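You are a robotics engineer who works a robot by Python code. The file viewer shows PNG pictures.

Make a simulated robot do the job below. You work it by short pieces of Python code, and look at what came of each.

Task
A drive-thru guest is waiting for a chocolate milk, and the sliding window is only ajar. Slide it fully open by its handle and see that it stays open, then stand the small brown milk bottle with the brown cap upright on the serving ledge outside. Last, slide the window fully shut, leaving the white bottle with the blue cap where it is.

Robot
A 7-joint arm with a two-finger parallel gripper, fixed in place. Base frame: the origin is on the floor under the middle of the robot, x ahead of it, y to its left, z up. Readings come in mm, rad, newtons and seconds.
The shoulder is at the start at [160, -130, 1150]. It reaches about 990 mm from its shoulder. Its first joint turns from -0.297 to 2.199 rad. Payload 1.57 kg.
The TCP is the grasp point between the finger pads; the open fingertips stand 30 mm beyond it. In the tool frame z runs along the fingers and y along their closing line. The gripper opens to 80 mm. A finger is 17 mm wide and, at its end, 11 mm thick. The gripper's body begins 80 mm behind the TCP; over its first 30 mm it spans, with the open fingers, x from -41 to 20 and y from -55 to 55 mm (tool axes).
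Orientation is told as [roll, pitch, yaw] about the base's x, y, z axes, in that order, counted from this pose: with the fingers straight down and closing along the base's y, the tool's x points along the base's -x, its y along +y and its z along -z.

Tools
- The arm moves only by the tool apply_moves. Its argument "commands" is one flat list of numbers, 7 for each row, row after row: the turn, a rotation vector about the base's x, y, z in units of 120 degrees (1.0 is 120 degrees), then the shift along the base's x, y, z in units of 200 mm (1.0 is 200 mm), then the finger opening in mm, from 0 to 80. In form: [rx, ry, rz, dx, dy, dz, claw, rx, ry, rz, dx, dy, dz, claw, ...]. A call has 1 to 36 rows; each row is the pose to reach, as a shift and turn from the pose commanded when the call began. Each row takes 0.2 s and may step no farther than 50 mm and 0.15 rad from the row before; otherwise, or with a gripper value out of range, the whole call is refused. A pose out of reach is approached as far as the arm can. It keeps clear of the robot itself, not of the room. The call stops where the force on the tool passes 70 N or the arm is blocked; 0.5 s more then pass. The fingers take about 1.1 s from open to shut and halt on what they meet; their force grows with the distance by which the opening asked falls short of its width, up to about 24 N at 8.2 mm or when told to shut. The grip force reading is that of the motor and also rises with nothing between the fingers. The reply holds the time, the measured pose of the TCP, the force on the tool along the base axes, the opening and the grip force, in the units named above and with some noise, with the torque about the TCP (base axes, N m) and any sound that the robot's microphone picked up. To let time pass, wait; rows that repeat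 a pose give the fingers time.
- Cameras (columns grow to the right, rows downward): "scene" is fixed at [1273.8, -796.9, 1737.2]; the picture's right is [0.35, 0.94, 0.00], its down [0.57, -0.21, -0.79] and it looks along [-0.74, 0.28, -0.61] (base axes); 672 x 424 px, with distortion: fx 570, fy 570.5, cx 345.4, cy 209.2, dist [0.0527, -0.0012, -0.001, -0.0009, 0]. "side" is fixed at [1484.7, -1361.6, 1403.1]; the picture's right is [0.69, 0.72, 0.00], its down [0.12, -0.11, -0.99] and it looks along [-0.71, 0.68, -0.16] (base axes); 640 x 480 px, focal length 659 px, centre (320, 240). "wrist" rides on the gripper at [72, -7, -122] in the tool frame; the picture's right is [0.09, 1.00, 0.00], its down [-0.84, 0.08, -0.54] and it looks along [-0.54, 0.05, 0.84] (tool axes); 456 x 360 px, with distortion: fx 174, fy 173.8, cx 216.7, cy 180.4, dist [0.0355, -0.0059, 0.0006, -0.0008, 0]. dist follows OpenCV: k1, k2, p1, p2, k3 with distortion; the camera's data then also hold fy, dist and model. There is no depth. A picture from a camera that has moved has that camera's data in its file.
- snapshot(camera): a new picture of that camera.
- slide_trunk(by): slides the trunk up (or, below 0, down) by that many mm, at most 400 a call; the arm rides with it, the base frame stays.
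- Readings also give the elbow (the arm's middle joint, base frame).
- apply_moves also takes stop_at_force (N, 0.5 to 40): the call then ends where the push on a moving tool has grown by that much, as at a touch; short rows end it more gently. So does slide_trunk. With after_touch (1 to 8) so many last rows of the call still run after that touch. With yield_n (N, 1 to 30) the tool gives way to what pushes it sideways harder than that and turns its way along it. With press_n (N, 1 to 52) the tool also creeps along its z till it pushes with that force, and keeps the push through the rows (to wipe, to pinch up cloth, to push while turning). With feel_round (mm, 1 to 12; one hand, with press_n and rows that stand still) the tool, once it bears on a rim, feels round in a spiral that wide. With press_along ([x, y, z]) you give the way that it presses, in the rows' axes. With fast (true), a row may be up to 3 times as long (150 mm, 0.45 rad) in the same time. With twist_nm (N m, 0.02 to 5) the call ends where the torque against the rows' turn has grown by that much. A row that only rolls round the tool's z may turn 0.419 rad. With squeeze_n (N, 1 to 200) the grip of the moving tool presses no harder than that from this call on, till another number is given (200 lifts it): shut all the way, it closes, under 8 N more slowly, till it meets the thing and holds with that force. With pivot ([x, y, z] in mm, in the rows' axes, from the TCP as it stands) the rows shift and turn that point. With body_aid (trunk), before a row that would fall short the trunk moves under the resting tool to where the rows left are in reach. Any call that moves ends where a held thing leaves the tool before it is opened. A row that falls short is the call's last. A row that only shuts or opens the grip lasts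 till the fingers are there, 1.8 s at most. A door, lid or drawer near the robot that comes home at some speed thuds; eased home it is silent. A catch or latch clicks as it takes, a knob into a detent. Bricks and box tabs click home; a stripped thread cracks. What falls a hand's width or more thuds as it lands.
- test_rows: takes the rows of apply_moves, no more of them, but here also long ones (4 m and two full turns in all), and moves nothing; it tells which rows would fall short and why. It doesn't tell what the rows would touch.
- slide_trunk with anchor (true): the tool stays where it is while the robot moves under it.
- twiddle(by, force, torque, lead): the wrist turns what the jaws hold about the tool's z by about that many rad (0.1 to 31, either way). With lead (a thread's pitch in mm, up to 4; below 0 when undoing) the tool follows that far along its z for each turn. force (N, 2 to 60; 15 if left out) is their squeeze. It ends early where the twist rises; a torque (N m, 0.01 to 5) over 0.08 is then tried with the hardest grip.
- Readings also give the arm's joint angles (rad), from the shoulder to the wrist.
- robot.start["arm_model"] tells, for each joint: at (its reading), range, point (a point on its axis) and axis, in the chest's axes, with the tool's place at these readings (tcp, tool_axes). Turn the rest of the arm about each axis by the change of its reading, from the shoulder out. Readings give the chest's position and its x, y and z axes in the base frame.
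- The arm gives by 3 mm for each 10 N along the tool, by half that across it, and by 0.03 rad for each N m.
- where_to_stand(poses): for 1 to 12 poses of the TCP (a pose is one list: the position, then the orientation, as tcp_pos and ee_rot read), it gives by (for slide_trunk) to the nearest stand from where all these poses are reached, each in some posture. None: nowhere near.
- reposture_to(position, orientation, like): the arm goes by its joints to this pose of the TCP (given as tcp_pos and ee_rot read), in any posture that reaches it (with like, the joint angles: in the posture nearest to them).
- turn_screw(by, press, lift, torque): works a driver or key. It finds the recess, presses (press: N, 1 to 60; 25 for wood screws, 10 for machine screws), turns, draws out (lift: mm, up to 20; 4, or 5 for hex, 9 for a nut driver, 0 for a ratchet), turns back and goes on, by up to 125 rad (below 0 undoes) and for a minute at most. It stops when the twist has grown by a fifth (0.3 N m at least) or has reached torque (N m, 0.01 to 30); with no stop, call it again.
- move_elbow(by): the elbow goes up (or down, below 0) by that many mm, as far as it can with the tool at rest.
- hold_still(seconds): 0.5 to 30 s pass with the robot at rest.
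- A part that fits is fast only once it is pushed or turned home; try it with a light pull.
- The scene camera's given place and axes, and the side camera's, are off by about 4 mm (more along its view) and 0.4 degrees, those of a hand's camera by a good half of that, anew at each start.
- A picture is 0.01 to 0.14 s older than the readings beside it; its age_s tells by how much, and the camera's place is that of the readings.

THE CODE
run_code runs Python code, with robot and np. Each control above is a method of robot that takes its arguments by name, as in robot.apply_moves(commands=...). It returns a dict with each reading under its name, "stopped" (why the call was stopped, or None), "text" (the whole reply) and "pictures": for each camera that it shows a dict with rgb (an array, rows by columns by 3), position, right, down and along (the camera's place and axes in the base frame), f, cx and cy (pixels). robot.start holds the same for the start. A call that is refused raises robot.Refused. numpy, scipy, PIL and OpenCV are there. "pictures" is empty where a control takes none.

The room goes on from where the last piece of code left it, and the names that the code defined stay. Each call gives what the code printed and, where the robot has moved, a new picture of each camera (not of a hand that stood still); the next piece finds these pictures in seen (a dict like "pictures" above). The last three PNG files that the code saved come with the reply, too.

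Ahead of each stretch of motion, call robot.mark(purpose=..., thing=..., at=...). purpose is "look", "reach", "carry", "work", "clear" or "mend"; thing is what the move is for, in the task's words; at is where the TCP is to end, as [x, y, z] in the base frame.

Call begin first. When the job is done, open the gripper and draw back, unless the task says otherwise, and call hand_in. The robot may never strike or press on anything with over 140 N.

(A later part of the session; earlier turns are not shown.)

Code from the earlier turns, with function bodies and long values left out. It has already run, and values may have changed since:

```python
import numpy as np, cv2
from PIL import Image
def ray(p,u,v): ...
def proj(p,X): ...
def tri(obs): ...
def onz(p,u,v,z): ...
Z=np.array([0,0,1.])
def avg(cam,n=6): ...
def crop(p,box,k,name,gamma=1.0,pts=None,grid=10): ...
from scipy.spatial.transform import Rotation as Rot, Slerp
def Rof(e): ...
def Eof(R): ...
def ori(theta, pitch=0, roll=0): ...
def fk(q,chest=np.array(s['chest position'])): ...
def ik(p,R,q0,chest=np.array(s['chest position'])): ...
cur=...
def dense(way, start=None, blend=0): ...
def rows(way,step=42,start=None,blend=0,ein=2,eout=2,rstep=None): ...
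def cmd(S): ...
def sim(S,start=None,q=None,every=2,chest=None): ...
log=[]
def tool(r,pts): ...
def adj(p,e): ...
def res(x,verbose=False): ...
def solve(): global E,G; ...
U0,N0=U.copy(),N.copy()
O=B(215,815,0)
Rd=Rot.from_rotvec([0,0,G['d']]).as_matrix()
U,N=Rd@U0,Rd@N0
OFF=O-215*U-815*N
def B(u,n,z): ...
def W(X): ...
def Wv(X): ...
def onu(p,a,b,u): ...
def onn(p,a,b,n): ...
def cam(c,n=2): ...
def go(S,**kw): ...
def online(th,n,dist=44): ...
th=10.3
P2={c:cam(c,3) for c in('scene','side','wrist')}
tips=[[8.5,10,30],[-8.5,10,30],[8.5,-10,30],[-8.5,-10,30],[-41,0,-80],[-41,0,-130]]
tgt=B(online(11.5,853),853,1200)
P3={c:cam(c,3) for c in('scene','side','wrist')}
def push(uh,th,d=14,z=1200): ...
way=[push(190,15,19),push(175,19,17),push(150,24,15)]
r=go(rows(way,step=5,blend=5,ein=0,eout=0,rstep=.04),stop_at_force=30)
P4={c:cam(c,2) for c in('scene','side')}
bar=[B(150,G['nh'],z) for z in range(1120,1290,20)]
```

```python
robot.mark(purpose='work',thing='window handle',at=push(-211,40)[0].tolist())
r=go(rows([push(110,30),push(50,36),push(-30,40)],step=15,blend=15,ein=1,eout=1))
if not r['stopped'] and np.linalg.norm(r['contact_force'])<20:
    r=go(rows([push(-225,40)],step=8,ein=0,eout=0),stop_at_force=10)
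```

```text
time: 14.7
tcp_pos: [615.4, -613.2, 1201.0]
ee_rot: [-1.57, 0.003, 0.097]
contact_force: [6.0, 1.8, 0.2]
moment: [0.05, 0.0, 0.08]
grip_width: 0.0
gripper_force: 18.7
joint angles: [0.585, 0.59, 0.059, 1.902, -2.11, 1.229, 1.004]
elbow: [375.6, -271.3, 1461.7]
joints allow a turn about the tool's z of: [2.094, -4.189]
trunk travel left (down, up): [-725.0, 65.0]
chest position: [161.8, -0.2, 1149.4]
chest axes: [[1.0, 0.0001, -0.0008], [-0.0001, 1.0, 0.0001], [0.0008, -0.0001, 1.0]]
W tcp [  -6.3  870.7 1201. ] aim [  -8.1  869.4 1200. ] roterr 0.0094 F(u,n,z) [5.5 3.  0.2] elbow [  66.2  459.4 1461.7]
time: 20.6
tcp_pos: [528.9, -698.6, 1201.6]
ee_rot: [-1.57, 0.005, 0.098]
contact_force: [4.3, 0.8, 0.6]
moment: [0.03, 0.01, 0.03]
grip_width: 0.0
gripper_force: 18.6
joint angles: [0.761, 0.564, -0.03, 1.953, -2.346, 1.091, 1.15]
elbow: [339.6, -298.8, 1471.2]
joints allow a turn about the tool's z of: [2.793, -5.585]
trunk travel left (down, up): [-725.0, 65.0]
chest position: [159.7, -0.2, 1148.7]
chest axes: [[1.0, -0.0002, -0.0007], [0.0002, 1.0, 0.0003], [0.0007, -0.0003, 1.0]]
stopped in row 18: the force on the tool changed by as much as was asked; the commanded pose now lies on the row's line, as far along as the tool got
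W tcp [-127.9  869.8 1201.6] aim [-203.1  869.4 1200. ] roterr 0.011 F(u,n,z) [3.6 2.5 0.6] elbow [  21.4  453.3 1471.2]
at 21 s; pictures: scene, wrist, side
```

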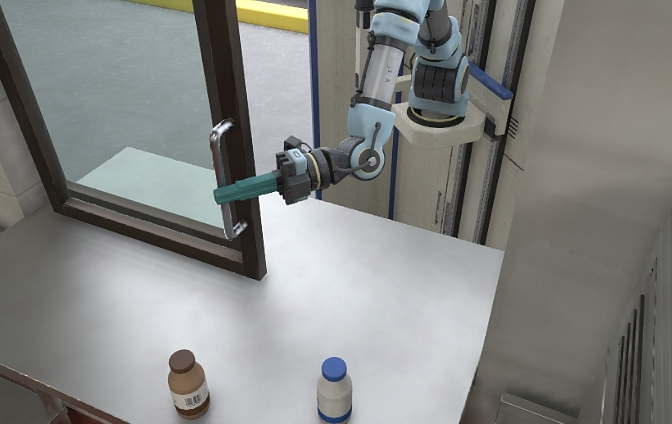

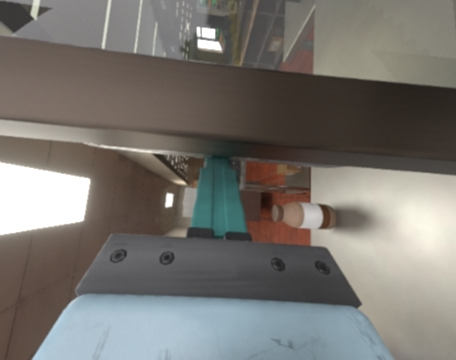

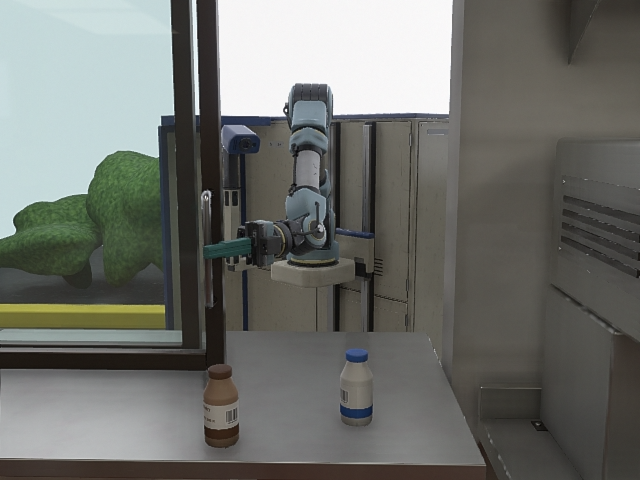

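```python
P5={c:cam(c,3) for c in('scene','side','wrist')};r5=r
crop(P5['scene'],(0,100,300,300),4,'a.png',.7,proj(P5['scene'],np.vstack([tool(r,tips),[B(-150,G['nh'],z) for z in range(1120,1290,20)]])))
crop(P5['wrist'],(0,0,456,260),3,'c.png',.9)
print(W(onz(P5['scene'],259.5,281,G['zS'])),W(onz(P5['scene'],54,212,G['zS'])),W(onn(P5['side'],224.5,330,G['nSi'])))
```

```text
[-133.1  825.3  962.8] [-643.9  824.9  962.8] [-129.9  824.1 1041.3]
at 21 s; pictures: a.png, c.png
```

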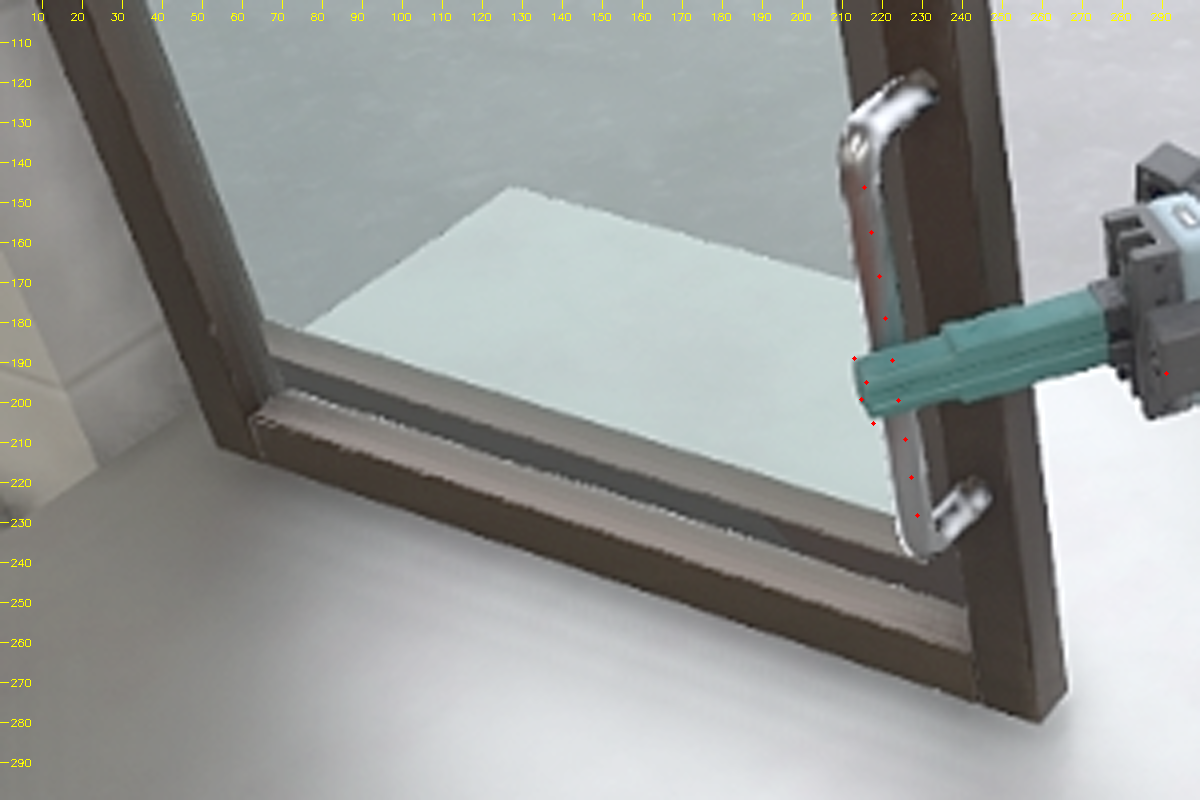

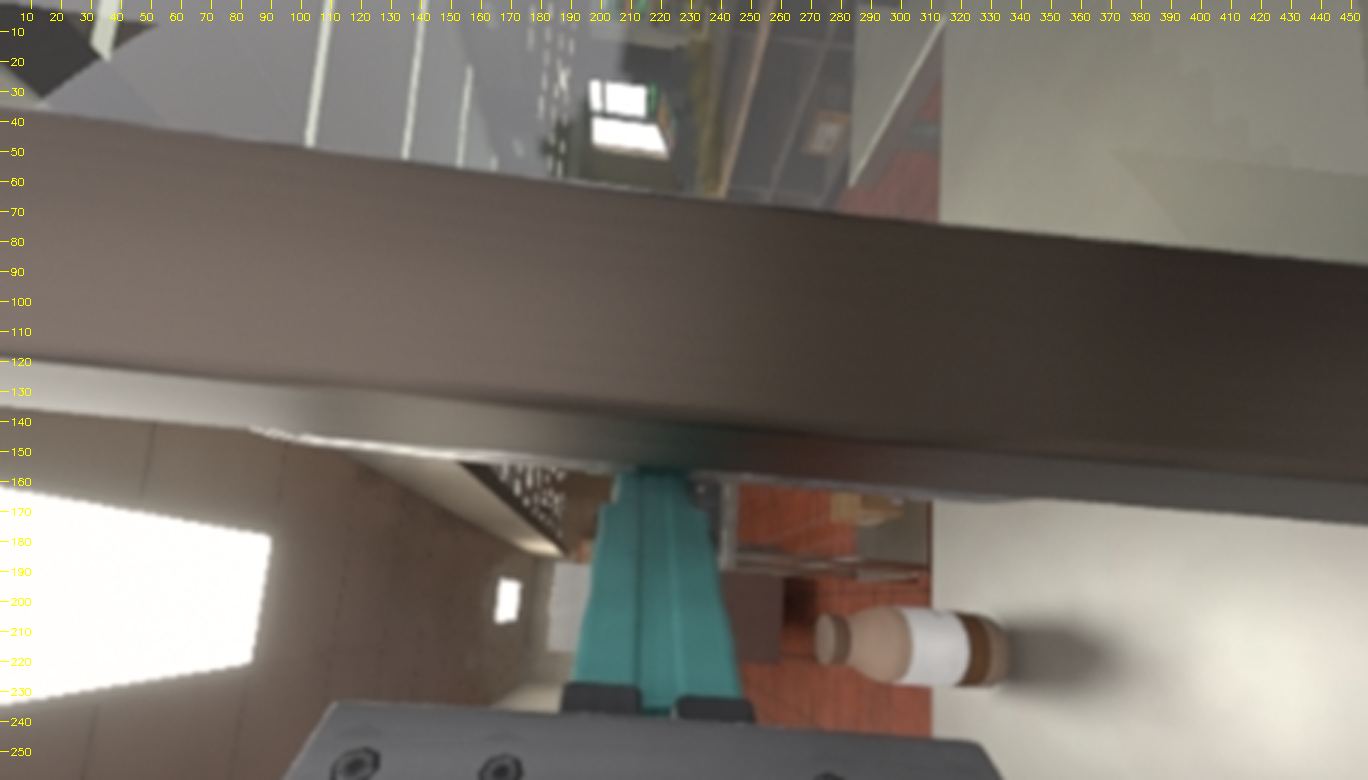

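```python
robot.mark(purpose='work',thing='window handle',at=(cur['p']-16*U).tolist())
r=go(rows([(cur['p']-16*U,cur['R'],0.)],step=2,ein=0,eout=0),stop_at_force=26)
p=cam('side',2);print(np.round(p['f32'][330,218:230].mean(1)),np.round(P5['side']['f32'][330,218:230].mean(1)))
```

```text
time: 22.6
tcp_pos: [528.5, -700.7, 1201.3]
ee_rot: [-1.567, 0.002, 0.11]
contact_force: [21.5, 16.9, 0.4]
moment: [0.01, -0.01, 0.17]
grip_width: 0.0
gripper_force: 18.7
joint angles: [0.77, 0.562, -0.031, 1.957, -2.367, 1.08, 1.162]
elbow: [338.5, -304.8, 1470.7]
joints allow a turn about the tool's z of: [2.793, -5.585]
trunk travel left (down, up): [-725.0, 65.0]
chest position: [161.6, 0.1, 1148.0]
chest axes: [[1.0, 0.0002, -0.0015], [-0.0002, 1.0, -0.0006], [0.0015, 0.0006, 1.0]]
W tcp [-129.6  871.  1201.3] aim [-143.9  869.8 1201.6] roterr 0.0127 F(u,n,z) [27.1  3.3  0.4] elbow [  16.3  456.8 1470.7]
[24. 24. 24. 24. 24. 31. 48. 45. 80. 75. 76. 75.] [24. 24. 24. 24. 24. 32. 50. 45. 80. 77. 76. 75.]
at 23 s; pictures: scene, wrist, side
```

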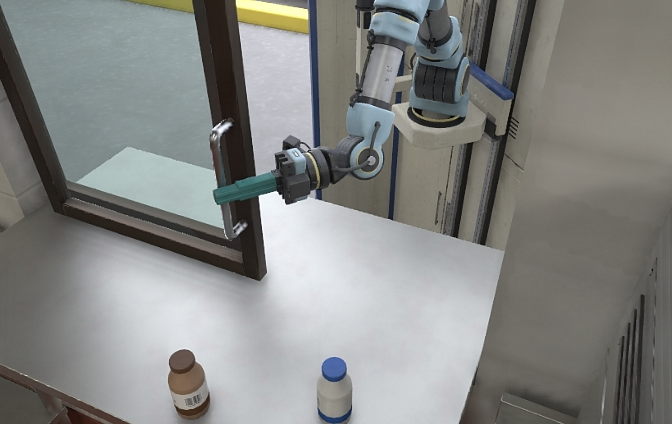

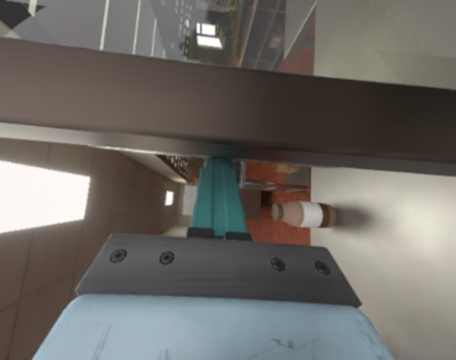

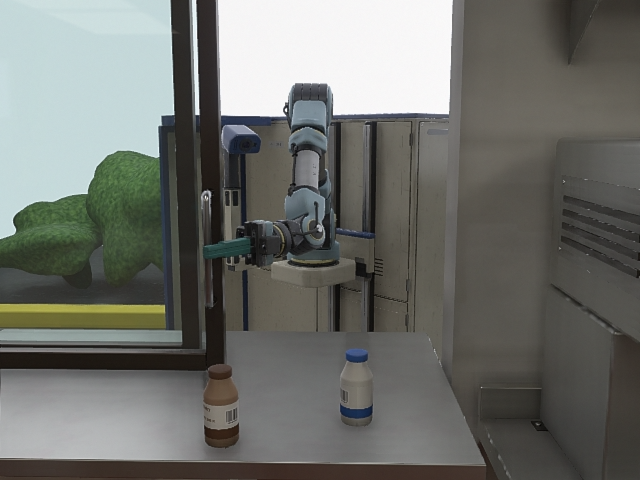

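```python
def circ(c,r_,n=24): return [c+r_*(np.cos(a)*U+np.sin(a)*N) for a in np.linspace(0,2*np.pi,n,endpoint=False)]
def bottle(u,n): return circ(B(u,n,G['zt']),16.5)+circ(B(u,n,G['zc']+3),24.5)+circ(B(u,n,G['zc']+72),25)
bp=bottle(G['um'],G['nm'])
crop(P5['wrist'],(255,180,355,250),8,'a.png',.9,proj(P5['wrist'],bp))
crop(P5['side'],(190,355,255,455),8,'b.png',.8,proj(P5['side'],bp))
def boxpts(x,y,z,st=6):
    g=[np.linspace(a,b,max(2,int((b-a)/st)+1)) for a,b in (x,y,z)];M=np.stack(np.meshgrid(*g,indexing='ij'),-1)
    m=np.ones(M.shape[:3],bool);m[1:-1,1:-1,1:-1]=False;return M[m]
def handpts(g):
    h=g/2;f=np.vstack([boxpts((-8.5,8.5),(h,h+11),(-5,30),4),boxpts((-8.5,8.5),(h,h+16),(-80,-5))])
    fl=np.array([[41*np.cos(a),41*np.sin(a),z] for a in np.linspace(0,6.28,30) for z in range(-190,-119,10)])
    return {'fing':np.vstack([f,f*[1,-1,1]]),'body':np.vstack([boxpts((-20,20),(-55,55),(-122,-80)),boxpts((-41,-20),(-18,18),(-122,-80)),fl]),'cam':boxpts((20,95),(-24,12),(-152,-112))}
def sbox(P,lo_,hi_):
    c=(np.array(lo_)+hi_)/2;h=(np.array(hi_)-lo_)/2;d=np.abs(P-c)-h
    return np.linalg.norm(np.maximum(d,0),axis=1)+np.minimum(d.max(1),0)
def scyl(P,u,n,r_,z0,z1):
    d=np.c_[np.hypot(P[:,0]-u,P[:,1]-n)-r_,np.abs(P[:,2]-(z0+z1)/2)-(z1-z0)/2]
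    return np.linalg.norm(np.maximum(d,0),axis=1)+np.minimum(d.max(1),0)
def world(P,uh,bot):
    us=uh+17.6
    o={'wall':sbox(P,(291,735,0),(1500,856,3000)),'ctr':sbox(P,(-704,531,900),(288,1151,950.4)),'fixed':sbox(P,(-706,752,950),(-189,777,2000)),
     'stile':sbox(P,(us-33.3,799,960),(us,824,2000)),'glass':sbox(P,(us-512,808.5,960),(us-30,815,2000)),'rail':sbox(P,(us-512,799,960),(us,824,997)),
     'bar':np.minimum.reduce([scyl(P,uh,869,8.3,1090,1306),sbox(P,(uh-8,824,1090),(uh+8,869,1107)),sbox(P,(uh-8,824,1289),(uh+8,869,1306))]),
     'white':scyl(P,G['ub'],G['nb'],25,950,1064)}
    if bot is not None:o['brown']=np.minimum(scyl(P,*bot,25,950,1035),scyl(P,*bot,18,950,1064))
    return o
def WW(X): X=X-OFF;return np.c_[X@U,X@N,X[:,2]]
def clear(p,R,g,J,uh,bot,k=3):
    parts={n:(WW(p+v@R.T),0) for n,v in handpts(g).items()}
    t=np.linspace(0,1,25)[:,None]
    parts['fore']=(WW(J[4]+t*(J[5]-J[4])),45);parts['wrist']=(WW(J[5][None]),55);parts['elb']=(WW(J[3]+t*(J[4]-J[3])),65)
    L=[(round(float(d.min()-r_)),n,o) for n,(P,r_) in parts.items() for o,d in world(P,uh,bot).items()]
    return sorted(L)[:k]
def sim(S,start=None,q=None,every=1,uh=-149,bot=None,k=3):
    st=start or (cur['p'],cur['R'],cur['g']);q=cur['q'] if q is None else q;chest=cur['chest']
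    for i,r in enumerate(S):
        p=st[0]+r[3:6];R=Rot.from_rotvec(r[:3]).as_matrix()@st[1];q,e=ik(p,R,q,chest);J=fk(q,chest)[2]
        if i%every==0 or i==len(S)-1: print(i,W(p).round(),round(r[6]),q.round(2).tolist(),'e',round(e),'wr',W(J[5]).round(),clear(p,R,r[6],J,uh(p) if callable(uh) else uh,bot,k))
    return q
bm=(G['um'],G['nm']);Rg=ori(22,42,0);pg=B(*bm,1002)
way=[(B(-95,872,1200),ori(40,3,85),5.),(B(-60,950,1130),ori(30,33,25),70.),(pg-75*Rg[:,2],Rg,80.)]
S=rows(way,blend=30);q=sim(S,bot=bm);print(robot.test_rows(commands=cmd(S))['text'])
st=way[-1];S2=rows([(pg,Rg,80.)],start=st,step=25);q=sim(S2,st,q,bot=bm)
Rp=ori(25,42,0);pp=B(90,640,1002)
st=(pg,Rg,50.);w3=[(pg+Z*35,Rg,50.),(B(-20,860,1050),Rg,50.),(pp+Z*40,Rp,50.),(pp,Rp,50.)];S3=rows(w3,start=st,blend=20);q=sim(S3,st,q)
```

```text
0 [-131.  870. 1201.] 1 [0.77, 0.56, -0.03, 1.95, -2.34, 1.07, 1.16] e 0 wr [  13.  697. 1204.] [(-2, 'fing', 'bar'), (21, 'fing', 'stile'), (35, 'body', 'stile')]
1 [-105.  873. 1199.] 5 [0.74, 0.55, 0.01, 1.94, -2.25, 1.07, 1.16] e 0 wr [  40.  700. 1210.] [(18, 'fing', 'bar'), (42, 'fing', 'stile'), (57, 'body', 'stile')]
2 [ -91.  880. 1192.] 12 [0.74, 0.56, 0.04, 1.89, -2.17, 1.03, 1.19] e 0 wr [  54.  711. 1218.] [(31, 'fing', 'bar'), (55, 'fing', 'stile'), (65, 'body', 'stile')]
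3 [ -87.  889. 1185.] 19 [0.76, 0.57, 0.07, 1.85, -2.1, 0.97, 1.23] e 0 wr [  57.  721. 1224.] [(37, 'fing', 'bar'), (60, 'fing', 'stile'), (63, 'body', 'stile')]
4 [ -83.  898. 1177.] 27 [0.78, 0.58, 0.1, 1.81, -2.04, 0.92, 1.27] e 0 wr [  59.  732. 1231.] [(43, 'fing', 'bar'), (61, 'body', 'stile'), (65, 'fing', 'stile')]
5 [ -79.  907. 1169.] 34 [0.8, 0.59, 0.13, 1.77, -1.97, 0.86, 1.3] e 0 wr [  58.  742. 1236.] [(47, 'fing', 'bar'), (60, 'body', 'stile'), (67, 'cam', 'stile')]
6 [ -75.  916. 1161.] 41 [0.82, 0.6, 0.15, 1.73, -1.91, 0.8, 1.34] e 0 wr [  56.  752. 1242.] [(50, 'fing', 'bar'), (59, 'body', 'stile'), (67, 'cam', 'stile')]
7 [ -71.  925. 1153.] 49 [0.85, 0.62, 0.18, 1.69, -1.85, 0.75, 1.38] e 0 wr [  53.  762. 1246.] [(53, 'fing', 'bar'), (59, 'body', 'stile'), (69, 'body', 'bar')]
8 [ -67.  933. 1145.] 56 [0.87, 0.63, 0.21, 1.66, -1.8, 0.69, 1.42] e 0 wr [  47.  771. 1250.] [(56, 'fing', 'bar'), (61, 'body', 'stile'), (66, 'body', 'bar')]
9 [ -63.  942. 1137.] 64 [0.9, 0.65, 0.23, 1.62, -1.74, 0.63, 1.45] e 0 wr [  41.  779. 1252.] [(58, 'fing', 'bar'), (64, 'body', 'bar'), (64, 'body', 'stile')]
10 [ -61.  956. 1125.] 70 [0.93, 0.69, 0.26, 1.57, -1.68, 0.58, 1.48] e 0 wr [  32.  793. 1249.] [(61, 'body', 'bar'), (61, 'fing', 'bar'), (68, 'body', 'stile')]
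11 [ -64.  981. 1102.] 74 [0.96, 0.77, 0.3, 1.46, -1.59, 0.54, 1.45] e 0 wr [  20.  822. 1236.] [(61, 'body', 'bar'), (66, 'fing', 'bar'), (70, 'fing', 'brown')]
12 [ -68. 1009. 1077.] 77 [1.0, 0.87, 0.35, 1.33, -1.47, 0.52, 1.39] e 0 wr [   6.  852. 1220.] [(46, 'fing', 'brown'), (68, 'body', 'bar'), (75, 'fing', 'bar')]
13 [ -70. 1027. 1060.] 79 [1.03, 0.94, 0.4, 1.23, -1.4, 0.52, 1.34] e 0 wr [  -4.  872. 1209.] [(29, 'fing', 'brown'), (66, 'fore', 'stile'), (71, 'body', 'bar')]
14 [ -71. 1037. 1052.] 80 [1.04, 0.98, 0.42, 1.18, -1.36, 0.52, 1.31] e 0 wr [  -9.  881. 1203.] [(24, 'fing', 'brown'), (59, 'fore', 'stile'), (75, 'body', 'bar')]
every row is in reach
0 [ -73. 1041. 1048.] 80 [1.04, 1.0, 0.43, 1.15, -1.36, 0.52, 1.29] e 0 wr [ -10.  886. 1199.] [(21, 'fing', 'brown'), (57, 'fore', 'stile'), (71, 'fing', 'ctr')]
1 [ -77. 1049. 1040.] 80 [1.04, 1.03, 0.43, 1.11, -1.35, 0.53, 1.26] e 0 wr [ -14.  894. 1190.] [(17, 'fing', 'brown'), (53, 'fore', 'stile'), (63, 'fing', 'ctr')]
2 [ -82. 1062. 1027.] 80 [1.03, 1.09, 0.45, 1.03, -1.33, 0.53, 1.21] e 0 wr [ -19.  907. 1178.] [(15, 'fing', 'brown'), (47, 'fore', 'stile'), (50, 'fing', 'ctr')]
3 [ -87. 1075. 1015.] 80 [1.03, 1.15, 0.47, 0.94, -1.31, 0.54, 1.15] e 0 wr [ -24.  920. 1165.] [(15, 'fing', 'brown'), (38, 'fing', 'ctr'), (41, 'fore', 'stile')]
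4 [ -90. 1084. 1006.] 80 [1.03, 1.19, 0.48, 0.87, -1.29, 0.55, 1.1] e 0 wr [ -28.  929. 1157.] [(15, 'fing', 'brown'), (29, 'fing', 'ctr'), (31, 'body', 'brown')]
5 [ -92. 1088. 1002.] 80 [1.03, 1.21, 0.49, 0.84, -1.29, 0.56, 1.08] e 0 wr [ -30.  933. 1153.] [(15, 'fing', 'brown'), (25, 'body', 'brown'), (25, 'fing', 'ctr')]
0 [ -92. 1088. 1015.] 50 [1.03, 1.2, 0.51, 0.83, -1.27, 0.58, 1.05] e 0 wr [ -30.  933. 1166.] [(36, 'fore', 'stile'), (38, 'fing', 'ctr'), (48, 'elb', 'stile')]
1 [ -89. 1077. 1036.] 50 [1.04, 1.13, 0.5, 0.92, -1.28, 0.58, 1.09] e 0 wr [ -26.  922. 1187.] [(39, 'fore', 'stile'), (55, 'elb', 'stile'), (59, 'fore', 'bar')]
2 [ -77. 1040. 1040.] 50 [1.04, 1.01, 0.42, 1.16, -1.38, 0.51, 1.31] e 0 wr [ -14.  885. 1190.] [(54, 'fore', 'stile'), (63, 'fing', 'ctr'), (72, 'wrist', 'bar')]
3 [ -65. 1003. 1042.] 50 [1.03, 0.9, 0.37, 1.35, -1.5, 0.47, 1.52] e 0 wr [  -3.  848. 1192.] [(65, 'body', 'bar'), (65, 'fing', 'ctr'), (71, 'fore', 'stile')]
4 [ -54.  966. 1044.] 50 [1.02, 0.81, 0.35, 1.52, -1.64, 0.46, 1.72] e 0 wr [   9.  811. 1194.] [(62, 'body', 'bar'), (67, 'fing', 'ctr'), (70, 'body', 'stile')]
5 [ -42.  929. 1046.] 50 [1.03, 0.74, 0.36, 1.67, -1.77, 0.48, 1.89] e 0 wr [  21.  774. 1197.] [(65, 'body', 'bar'), (67, 'body', 'stile'), (69, 'fing', 'ctr')]
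6 [ -30.  892. 1048.] 50 [1.04, 0.67, 0.39, 1.81, -1.88, 0.51, 2.04] e 0 wr [  33.  737. 1199.] [(68, 'body', 'stile'), (71, 'fing', 'ctr'), (78, 'body', 'bar')]
7 [ -17.  855. 1050.] 50 [1.05, 0.61, 0.42, 1.94, -1.95, 0.55, 2.15] e 0 wr [  46.  700. 1200.] [(73, 'fing', 'ctr'), (78, 'fing', 'stile'), (81, 'body', 'stile')]
8 [  -0.  820. 1049.] 50 [1.04, 0.56, 0.45, 2.05, -1.99, 0.61, 2.25] e 0 wr [  64.  666. 1199.] [(72, 'fing', 'ctr'), (88, 'fing', 'stile'), (95, 'fing', 'rail')]
9 [  17.  785. 1047.] 50 [1.02, 0.52, 0.48, 2.15, -2.01, 0.66, 2.34] e 0 wr [  83.  631. 1198.] [(70, 'fing', 'ctr'), (101, 'cam', 'ctr'), (105, 'fing', 'stile')]
10 [  35.  750. 1046.] 50 [1.0, 0.48, 0.51, 2.25, -2.01, 0.71, 2.41] e 0 wr [ 101.  597. 1197.] [(69, 'fing', 'ctr'), (100, 'cam', 'ctr'), (128, 'fing', 'stile')]
11 [  52.  715. 1045.] 50 [0.96, 0.44, 0.54, 2.33, -1.99, 0.77, 2.49] e 0 wr [ 120.  563. 1195.] [(68, 'fing', 'ctr'), (99, 'cam', 'ctr'), (133, 'body', 'ctr')]
12 [  70.  681. 1043.] 50 [0.92, 0.41, 0.57, 2.41, -1.95, 0.82, 2.55] e 0 wr [ 139.  528. 1194.] [(67, 'fing', 'ctr'), (97, 'cam', 'ctr'), (132, 'body', 'ctr')]
13 [  87.  646. 1039.] 50 [0.87, 0.4, 0.61, 2.48, -1.91, 0.88, 2.62] e 0 wr [ 157.  495. 1189.] [(62, 'fing', 'ctr'), (94, 'cam', 'ctr'), (127, 'body', 'ctr')]
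14 [  90.  640. 1015.] 50 [0.84, 0.48, 0.6, 2.5, -1.97, 0.95, 2.71] e 0 wr [ 161.  488. 1166.] [(38, 'fing', 'ctr'), (72, 'cam', 'ctr'), (103, 'body', 'ctr')]
15 [  90.  640. 1002.] 50 [0.83, 0.52, 0.6, 2.5, -2.0, 0.98, 2.75] e 0 wr [ 161.  488. 1153.] [(25, 'fing', 'ctr'), (59, 'cam', 'ctr'), (90, 'body', 'ctr')]
at 23 s; pictures: scene, wrist, side, a.png, b.png
```

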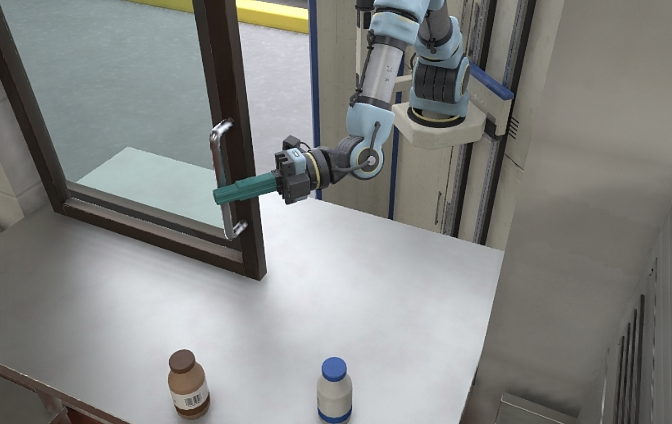

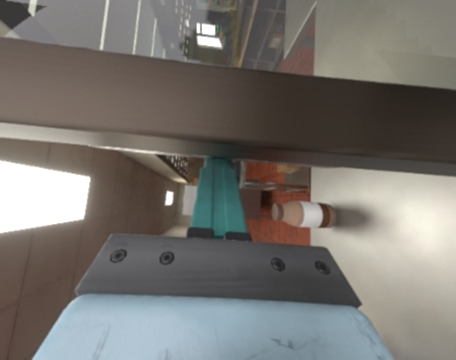

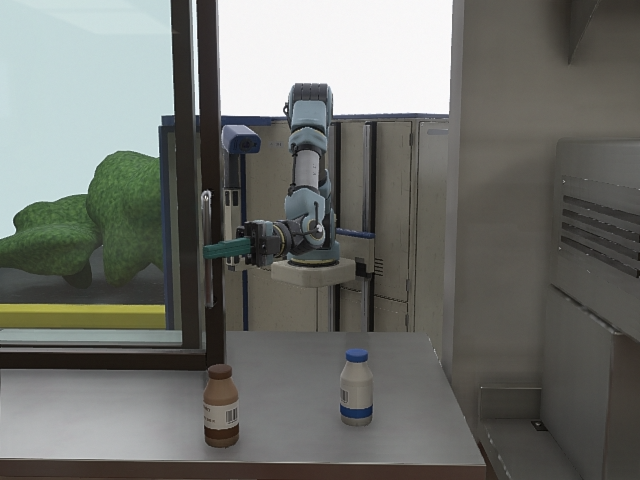

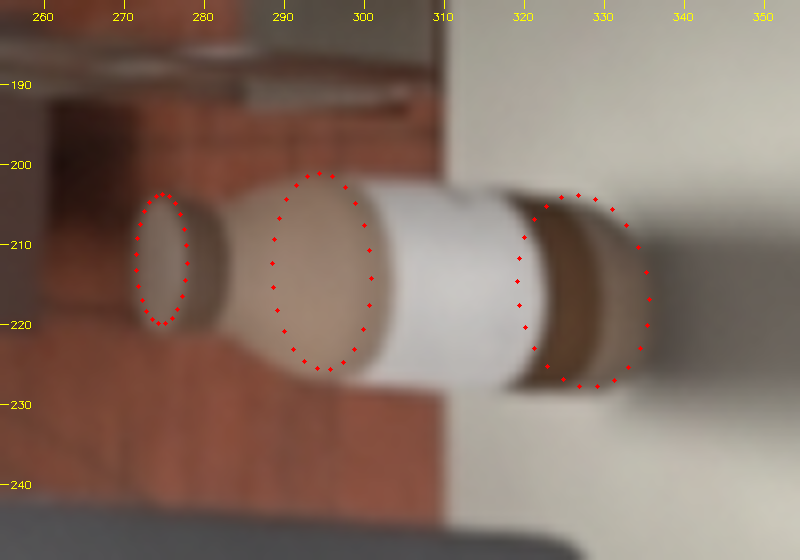

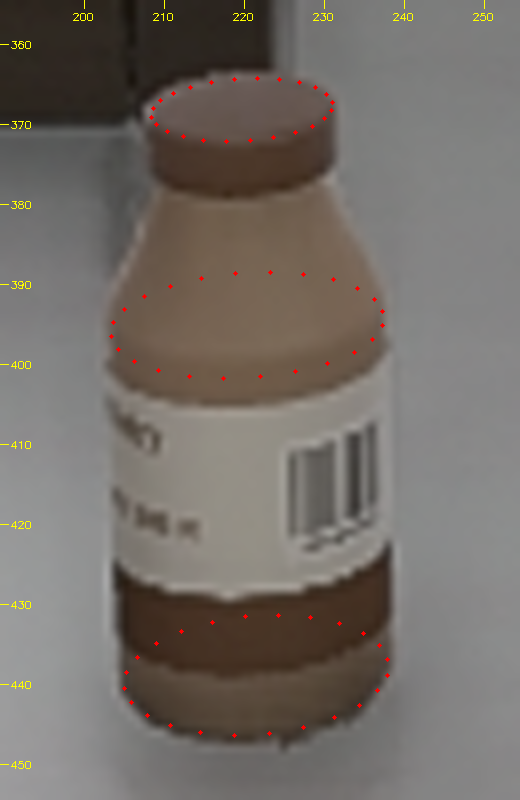

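```python
bm=(G['um']+1,G['nm']);pg=B(*bm,1002)
robot.mark(purpose='reach',thing='brown milk bottle',at=pg.tolist())
way=[(B(-95,878,1194),ori(39,6,78),12.),(B(-65,955,1128),ori(30,33,25),70.),(pg-75*Rg[:,2],Rg,80.)]
r=go(rows(way,blend=35))
P6={c:cam(c,2) for c in('side','wrist')};print(np.round(P6['side']['f32'][330,218:230].mean(1)))
crop(P6['wrist'],(120,20,330,260),4,'a.png',.9,proj(P6['wrist'],bottle(*bm)))
```

```text
time: 26.7
tcp_pos: [686.5, -775.3, 1052.7]
ee_rot: [-0.001, -0.83, -1.172]
contact_force: [-0.3, 0.2, -0.2]
moment: [0.02, -0.01, 0.0]
grip_width: 79.9
gripper_force: 0.1
joint angles: [1.019, 0.972, 0.396, 1.175, -1.318, 0.513, 1.286]
elbow: [357.7, -423.9, 1348.0]
joints allow a turn about the tool's z of: [3.316, -4.189]
trunk travel left (down, up): [-725.0, 65.0]
chest position: [160.6, -0.3, 1148.9]
chest axes: [[1.0, 0.0, -0.0006], [0.0, 1.0, 0.0005], [0.0006, -0.0005, 1.0]]
W tcp [ -70.8 1035.5 1052.7] aim [ -70.3 1036.6 1052.2] roterr 0.0089 F(u,n,z) [-0.1 -0.4 -0.2] elbow [ -54.4  554.5 1348. ]
[43. 70. 65. 60. 62. 66. 68. 62. 64. 43. 48. 44.]
at 27 s; pictures: scene, wrist, side, a.png
```

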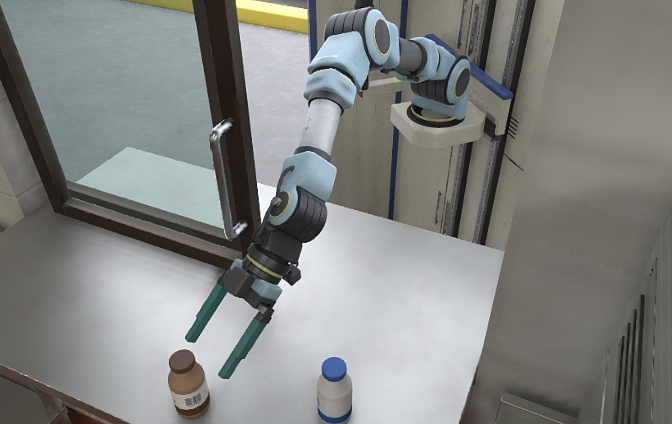

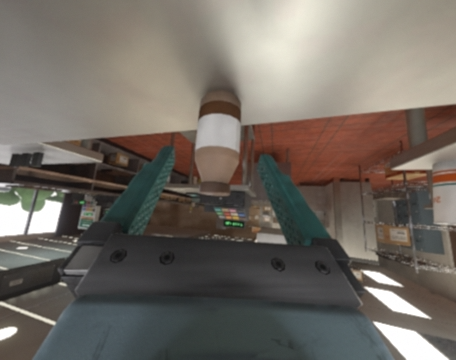

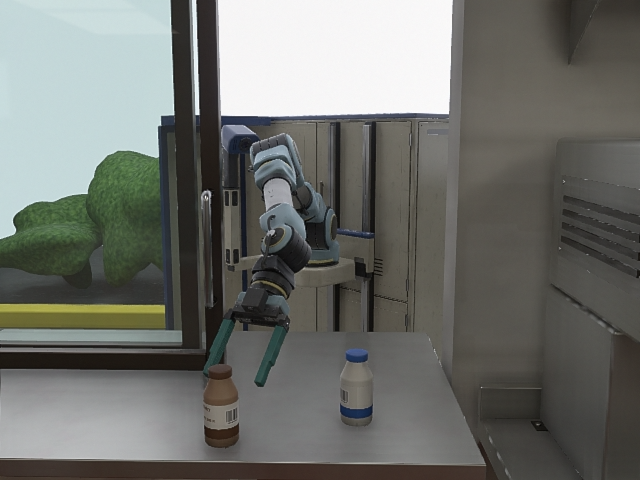

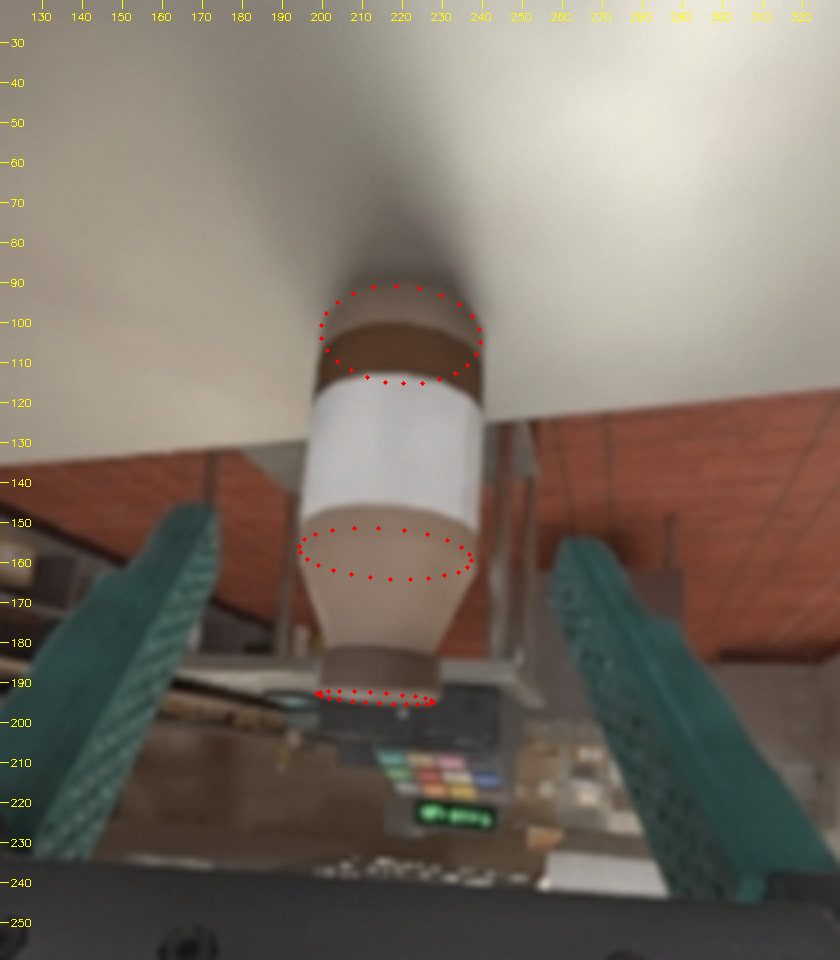

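```python
print(np.round(P6['side']['f32'][80,213:225].mean(1)),np.round(P5['side']['f32'][80,213:225].mean(1)))
S=rows([(pg,Rg,78.)],step=22,ein=1)
S=np.vstack([S,np.r_[S[-1,:6],0]])
r=go(S);zgrasp=r['tcp_pos'][2];Rgrasp=Rof(r['ee_rot'])
```

```text
[ 45.  46.  46.  47.  79. 152. 139. 246. 248. 246. 246. 245.] [ 44.  45.  46.  49.  74. 143. 131. 247. 247. 246. 246. 246.]
time: 29.5
tcp_pos: [708.3, -825.6, 1002.1]
ee_rot: [-0.001, -0.827, -1.17]
contact_force: [0.5, 0.5, 1.6]
moment: [-0.03, -0.01, 0.05]
grip_width: 50.7
gripper_force: 23.5
joint angles: [1.014, 1.208, 0.454, 0.834, -1.227, 0.552, 1.052]
elbow: [379.5, -450.3, 1258.4]
joints allow a turn about the tool's z of: [2.967, -4.014]
trunk travel left (down, up): [-725.0, 65.0]
chest position: [160.6, -0.3, 1148.9]
chest axes: [[1.0, 0.0, -0.0005], [0.0, 1.0, 0.0005], [0.0005, -0.0005, 1.0]]
W tcp [ -91.  1086.5 1002.1] aim [ -91.2 1088.2 1002. ] roterr 0.011 F(u,n,z) [0.7 0.  1.6] elbow [ -57.7  588.6 1258.4]
at 30 s; pictures: scene, wrist, side
```

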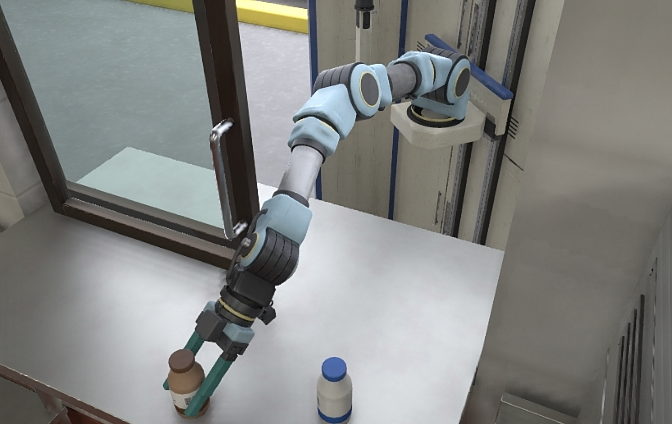

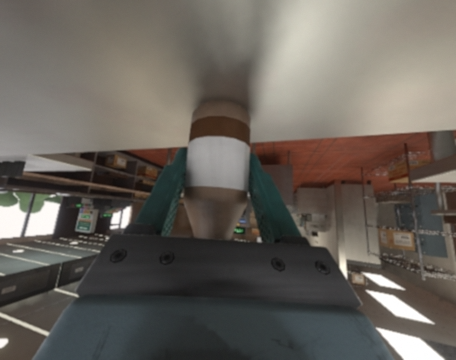

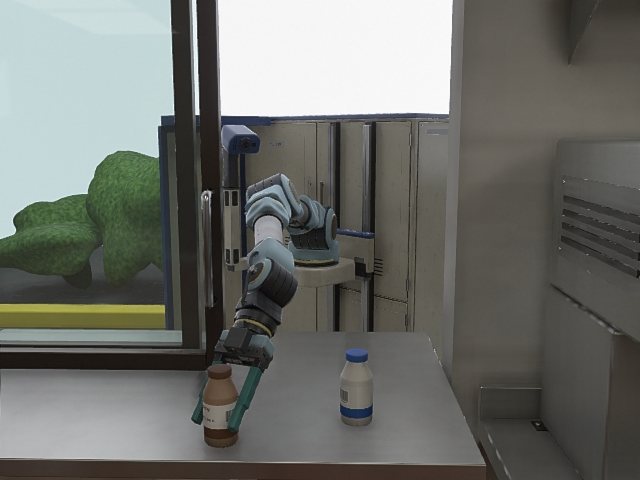

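```python
Pg=cam('wrist',2)
Rp=ori(35,42,0);pp=B(60,645,1002)
w3=[(pg+Z*35-8*N,Rg,0.),(B(-15,860,1050),ori(28,42,0),0.),(pp+Z*42+8*N,Rp,0.),(pp+Z*8,Rp,0.)]
S3=rows(w3,blend=25,step=38);q=sim(S3,every=2);print(robot.test_rows(commands=cmd(S3))['text'])
Rh=ori(88,50,0)
def hg(uh,back=0,d=8,z=1180): return B(uh,G['nh'],z)-(d+back)*Rh[:,2]
st=(pp,Rp,80.)
w4=[(pp+Z*105,ori(42,43,0),80.),(B(10,760,1175),ori(65,47,0),60.),(hg(-149)+50*U+10*Z,Rh,42.)]
S4=rows(w4,start=st,blend=30);q=sim(S4,st,q,bot=(60,645))
st=w4[-1];S5=rows([(hg(-149),Rh,42.)],start=st,step=20);q=sim(S5,st,q)
st=(hg(-149),Rh,16.6);S6=rows([(hg(80),Rh,16.6)],start=st,step=30);q=sim(S6,st,q,uh=lambda p:W(p)[0]-5.1,k=4)
```

```text
0 [ -91. 1085. 1014.] 0 [1.01, 1.18, 0.45, 0.86, -1.23, 0.55, 1.07] e 0 wr [ -29.  930. 1164.] [(37, 'fing', 'ctr'), (39, 'fore', 'stile'), (52, 'elb', 'stile')]
2 [ -77. 1039. 1039.] 0 [1.0, 0.99, 0.35, 1.16, -1.33, 0.5, 1.33] e 0 wr [ -11.  885. 1190.] [(60, 'fore', 'stile'), (63, 'fing', 'ctr'), (73, 'body', 'bar')]
4 [ -53.  970. 1044.] 0 [0.94, 0.82, 0.25, 1.49, -1.55, 0.46, 1.72] e 0 wr [  18.  818. 1194.] [(66, 'body', 'bar'), (67, 'fing', 'ctr'), (78, 'body', 'stile')]
6 [ -29.  901. 1048.] 0 [0.91, 0.68, 0.25, 1.75, -1.74, 0.51, 2.02] e 0 wr [  46.  752. 1198.] [(71, 'fing', 'ctr'), (75, 'body', 'stile'), (84, 'body', 'bar')]
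8 [  -5.  832. 1049.] 0 [0.88, 0.57, 0.28, 1.98, -1.83, 0.6, 2.23] e 0 wr [  76.  686. 1200.] [(72, 'fing', 'ctr'), (103, 'cam', 'ctr'), (106, 'body', 'stile')]
10 [  20.  764. 1047.] 0 [0.83, 0.49, 0.32, 2.17, -1.85, 0.7, 2.4] e 0 wr [ 107.  621. 1198.] [(70, 'fing', 'ctr'), (101, 'cam', 'ctr'), (128, 'fing', 'stile')]
12 [  45.  695. 1045.] 0 [0.76, 0.41, 0.37, 2.33, -1.81, 0.79, 2.54] e 0 wr [ 137.  556. 1196.] [(68, 'fing', 'ctr'), (99, 'cam', 'ctr'), (133, 'body', 'ctr')]
14 [  60.  648. 1022.] 0 [0.7, 0.44, 0.4, 2.44, -1.82, 0.89, 2.71] e 0 wr [ 156.  511. 1172.] [(45, 'fing', 'ctr'), (76, 'cam', 'ctr'), (110, 'body', 'ctr')]
15 [  60.  645. 1010.] 0 [0.7, 0.47, 0.4, 2.45, -1.85, 0.91, 2.75] e 0 wr [ 156.  508. 1161.] [(33, 'fing', 'ctr'), (64, 'cam', 'ctr'), (98, 'body', 'ctr')]
every row is in reach
0 [  60.  645. 1015.] 80 [0.7, 0.46, 0.4, 2.45, -1.82, 0.9, 2.73] e 0 wr [ 158.  510. 1166.] [(15, 'fing', 'brown'), (34, 'body', 'brown'), (38, 'fing', 'ctr')]
1 [  60.  645. 1041.] 80 [0.7, 0.38, 0.42, 2.43, -1.7, 0.88, 2.62] e 0 wr [ 161.  513. 1193.] [(15, 'fing', 'brown'), (51, 'body', 'brown'), (64, 'fing', 'ctr')]
2 [  60.  645. 1081.] 80 [0.72, 0.29, 0.44, 2.38, -1.51, 0.86, 2.45] e 0 wr [ 167.  519. 1233.] [(22, 'fing', 'brown'), (78, 'body', 'brown'), (104, 'fing', 'ctr')]
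3 [  53.  660. 1115.] 77 [0.75, 0.24, 0.44, 2.28, -1.33, 0.89, 2.28] e 0 wr [ 168.  545. 1270.] [(36, 'fing', 'brown'), (99, 'body', 'brown'), (123, 'cam', 'brown')]
4 [  40.  692. 1135.] 72 [0.79, 0.28, 0.43, 2.14, -1.22, 0.95, 2.16] e 0 wr [ 164.  591. 1293.] [(61, 'fing', 'brown'), (113, 'body', 'brown'), (117, 'cam', 'brown')]
5 [  26.  723. 1153.] 66 [0.81, 0.34, 0.42, 1.98, -1.12, 1.04, 2.07] e 0 wr [ 158.  639. 1314.] [(91, 'fing', 'brown'), (109, 'wrist', 'wall'), (119, 'fore', 'wall')]
6 [  10.  755. 1171.] 61 [0.83, 0.4, 0.41, 1.81, -1.04, 1.13, 2.01] e 0 wr [ 149.  687. 1334.] [(95, 'wrist', 'wall'), (105, 'fore', 'wall'), (120, 'fing', 'stile')]
7 [ -13.  785. 1180.] 56 [0.85, 0.48, 0.38, 1.66, -1.0, 1.21, 1.96] e 0 wr [ 129.  733. 1346.] [(89, 'fing', 'stile'), (107, 'wrist', 'wall'), (117, 'fore', 'wall')]
8 [ -40.  813. 1185.] 51 [0.87, 0.56, 0.36, 1.5, -0.97, 1.29, 1.93] e 0 wr [ 105.  776. 1354.] [(59, 'fing', 'stile'), (85, 'fing', 'bar'), (90, 'fing', 'glass')]
9 [ -67.  841. 1191.] 47 [0.88, 0.65, 0.34, 1.31, -0.94, 1.38, 1.89] e 0 wr [  78.  820. 1361.] [(34, 'fing', 'stile'), (51, 'fing', 'bar'), (64, 'fing', 'glass')]
10 [ -85.  860. 1194.] 44 [0.89, 0.72, 0.32, 1.16, -0.92, 1.44, 1.85] e 0 wr [  60.  849. 1366.] [(19, 'fing', 'stile'), (34, 'fing', 'bar'), (50, 'fing', 'glass')]
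11 [ -94.  869. 1196.] 42 [0.89, 0.76, 0.31, 1.08, -0.91, 1.48, 1.83] e 0 wr [  51.  864. 1368.] [(18, 'fing', 'stile'), (27, 'fing', 'bar'), (47, 'fing', 'glass')]
0 [ -99.  869. 1195.] 42 [0.89, 0.76, 0.31, 1.08, -0.92, 1.48, 1.83] e 0 wr [  45.  864. 1367.] [(15, 'fing', 'stile'), (22, 'fing', 'bar'), (42, 'fing', 'glass')]
1 [-111.  869. 1193.] 42 [0.91, 0.76, 0.31, 1.09, -0.92, 1.46, 1.82] e 0 wr [  34.  864. 1365.] [(14, 'fing', 'stile'), (15, 'fing', 'bar'), (33, 'fing', 'glass')]
2 [-127.  869. 1189.] 42 [0.94, 0.76, 0.31, 1.1, -0.92, 1.44, 1.81] e 0 wr [  17.  864. 1362.] [(8, 'fing', 'stile'), (12, 'fing', 'bar'), (24, 'fing', 'glass')]
3 [-138.  869. 1187.] 42 [0.95, 0.76, 0.31, 1.1, -0.92, 1.42, 1.8] e 0 wr [   6.  864. 1360.] [(8, 'fing', 'stile'), (12, 'fing', 'bar'), (22, 'body', 'bar')]
4 [-144.  869. 1186.] 42 [0.96, 0.76, 0.3, 1.1, -0.92, 1.41, 1.79] e 0 wr [   1.  864. 1358.] [(8, 'fing', 'stile'), (12, 'fing', 'bar'), (17, 'body', 'bar')]
0 [-134.  869. 1186.] 17 [0.95, 0.76, 0.31, 1.1, -0.92, 1.42, 1.81] e 0 wr [  10.  864. 1358.] [(0, 'fing', 'bar'), (17, 'body', 'bar'), (20, 'fing', 'stile'), (22, 'body', 'stile')]
1 [-115.  869. 1186.] 17 [0.92, 0.76, 0.31, 1.1, -0.92, 1.44, 1.83] e 0 wr [  29.  864. 1358.] [(0, 'fing', 'bar'), (17, 'body', 'bar'), (20, 'fing', 'stile'), (22, 'body', 'stile')]
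2 [ -87.  869. 1186.] 17 [0.88, 0.77, 0.31, 1.09, -0.92, 1.47, 1.86] e 0 wr [  58.  864. 1358.] [(0, 'fing', 'bar'), (17, 'body', 'bar'), (20, 'fing', 'stile'), (22, 'body', 'stile')]
3 [ -58.  869. 1186.] 17 [0.83, 0.78, 0.32, 1.08, -0.91, 1.51, 1.89] e 0 wr [  87.  864. 1358.] [(0, 'fing', 'bar'), (17, 'body', 'bar'), (20, 'fing', 'stile'), (22, 'body', 'stile')]
4 [ -29.  869. 1186.] 17 [0.79, 0.79, 0.32, 1.06, -0.91, 1.54, 1.91] e 0 wr [ 115.  864. 1358.] [(0, 'fing', 'bar'), (17, 'body', 'bar'), (20, 'fing', 'stile'), (22, 'body', 'stile')]
5 [  -1.  869. 1186.] 17 [0.75, 0.81, 0.33, 1.02, -0.9, 1.58, 1.94] e 0 wr [ 144.  864. 1358.] [(0, 'fing', 'bar'), (17, 'body', 'bar'), (20, 'fing', 'stile'), (22, 'body', 'stile')]
6 [  28.  869. 1186.] 17 [0.7, 0.83, 0.33, 0.98, -0.9, 1.62, 1.96] e 0 wr [ 172.  864. 1358.] [(0, 'fing', 'bar'), (17, 'body', 'bar'), (20, 'fing', 'stile'), (22, 'body', 'stile')]
7 [  57.  869. 1186.] 17 [0.65, 0.85, 0.33, 0.93, -0.9, 1.66, 1.97] e 0 wr [ 201.  864. 1358.] [(0, 'fing', 'bar'), (17, 'body', 'bar'), (20, 'fing', 'stile'), (22, 'body', 'stile')]
8 [  76.  869. 1186.] 17 [0.62, 0.87, 0.33, 0.9, -0.9, 1.69, 1.98] e 0 wr [ 220.  864. 1358.] [(0, 'fing', 'bar'), (16, 'wrist', 'wall'), (17, 'body', 'bar'), (20, 'fing', 'stile')]
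9 [  85.  869. 1186.] 17 [0.6, 0.88, 0.33, 0.87, -0.9, 1.7, 1.98] e 0 wr [ 230.  864. 1358.] [(0, 'fing', 'bar'), (7, 'wrist', 'wall'), (17, 'body', 'bar'), (17, 'fore', 'wall')]
at 30 s; pictures: scene, wrist, side
```

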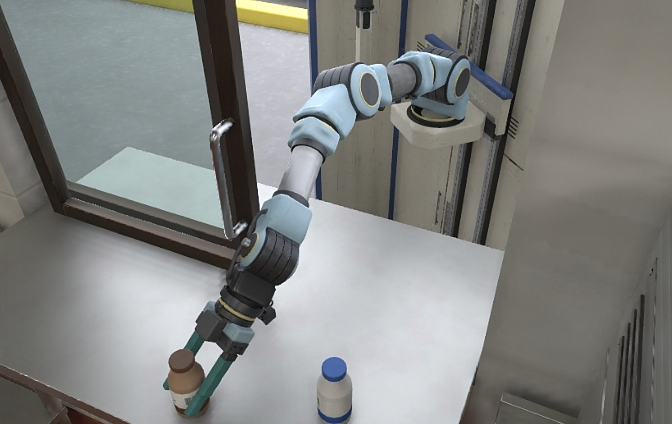

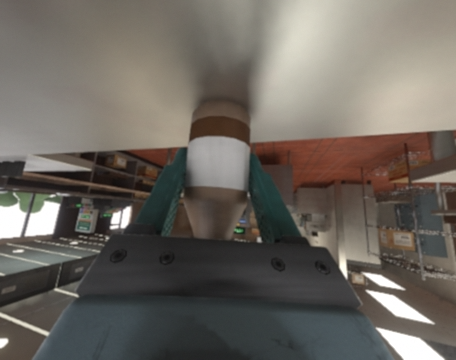

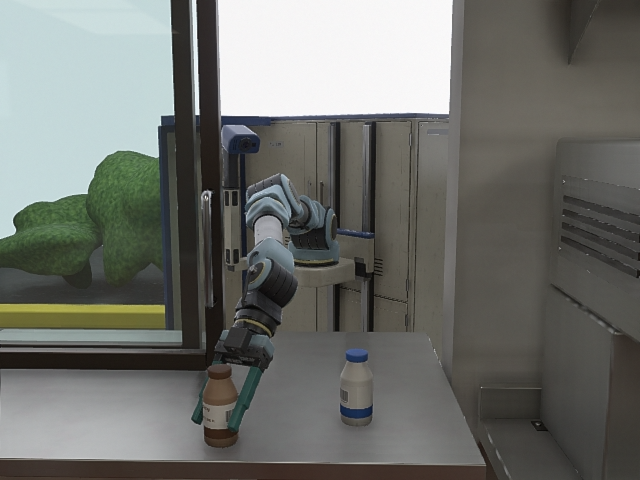

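```python
robot.mark(purpose='carry',thing='brown milk bottle',at=pp.tolist())
r=go(S3)
P7={c:cam(c,2) for c in('scene','side','wrist')};w=W(r['tcp_pos']);dz=w[2]-zgrasp
bp=np.array(bottle(w[0],w[1]))+dz*Z
crop(P7['scene'],(310,150,430,270),7,'a.png',.9,proj(P7['scene'],bp))
crop(P7['side'],(280,270,370,370),7,'b.png',.8,proj(P7['side'],bp))
Image.fromarray(cv2.resize(np.hstack([Pg['rgb'][70:250,150:290],P7['wrist']['rgb'][70:250,150:290]]),None,fx=4,fy=4,interpolation=cv2.INTER_CUBIC)).save('c.png')
```

```text
time: 33.6
tcp_pos: [500.9, -407.2, 1010.1]
ee_rot: [0.007, -0.827, -1.403]
contact_force: [-0.7, -0.9, -1.8]
moment: [0.01, -0.01, 0.03]
grip_width: 50.7
gripper_force: 24.5
joint angles: [0.663, 0.457, 0.353, 2.457, -1.855, 0.869, 2.759]
elbow: [331.1, -250.4, 1496.5]
joints allow a turn about the tool's z of: [0.175, -5.934]
trunk travel left (down, up): [-725.0, 65.0]
chest position: [160.5, 0.2, 1149.2]
chest axes: [[1.0, 0.0, -0.0005], [0.0, 1.0, 0.0001], [0.0005, -0.0001, 1.0]]
W tcp [  58.6  644.1 1010.1] aim [  60.  645. 1010.] roterr 0.012 F(u,n,z) [-1.1  0.1 -1.8] elbow [  49.6  413.1 1496.5]
at 34 s; pictures: scene, wrist, side, a.png, b.png, c.png
```

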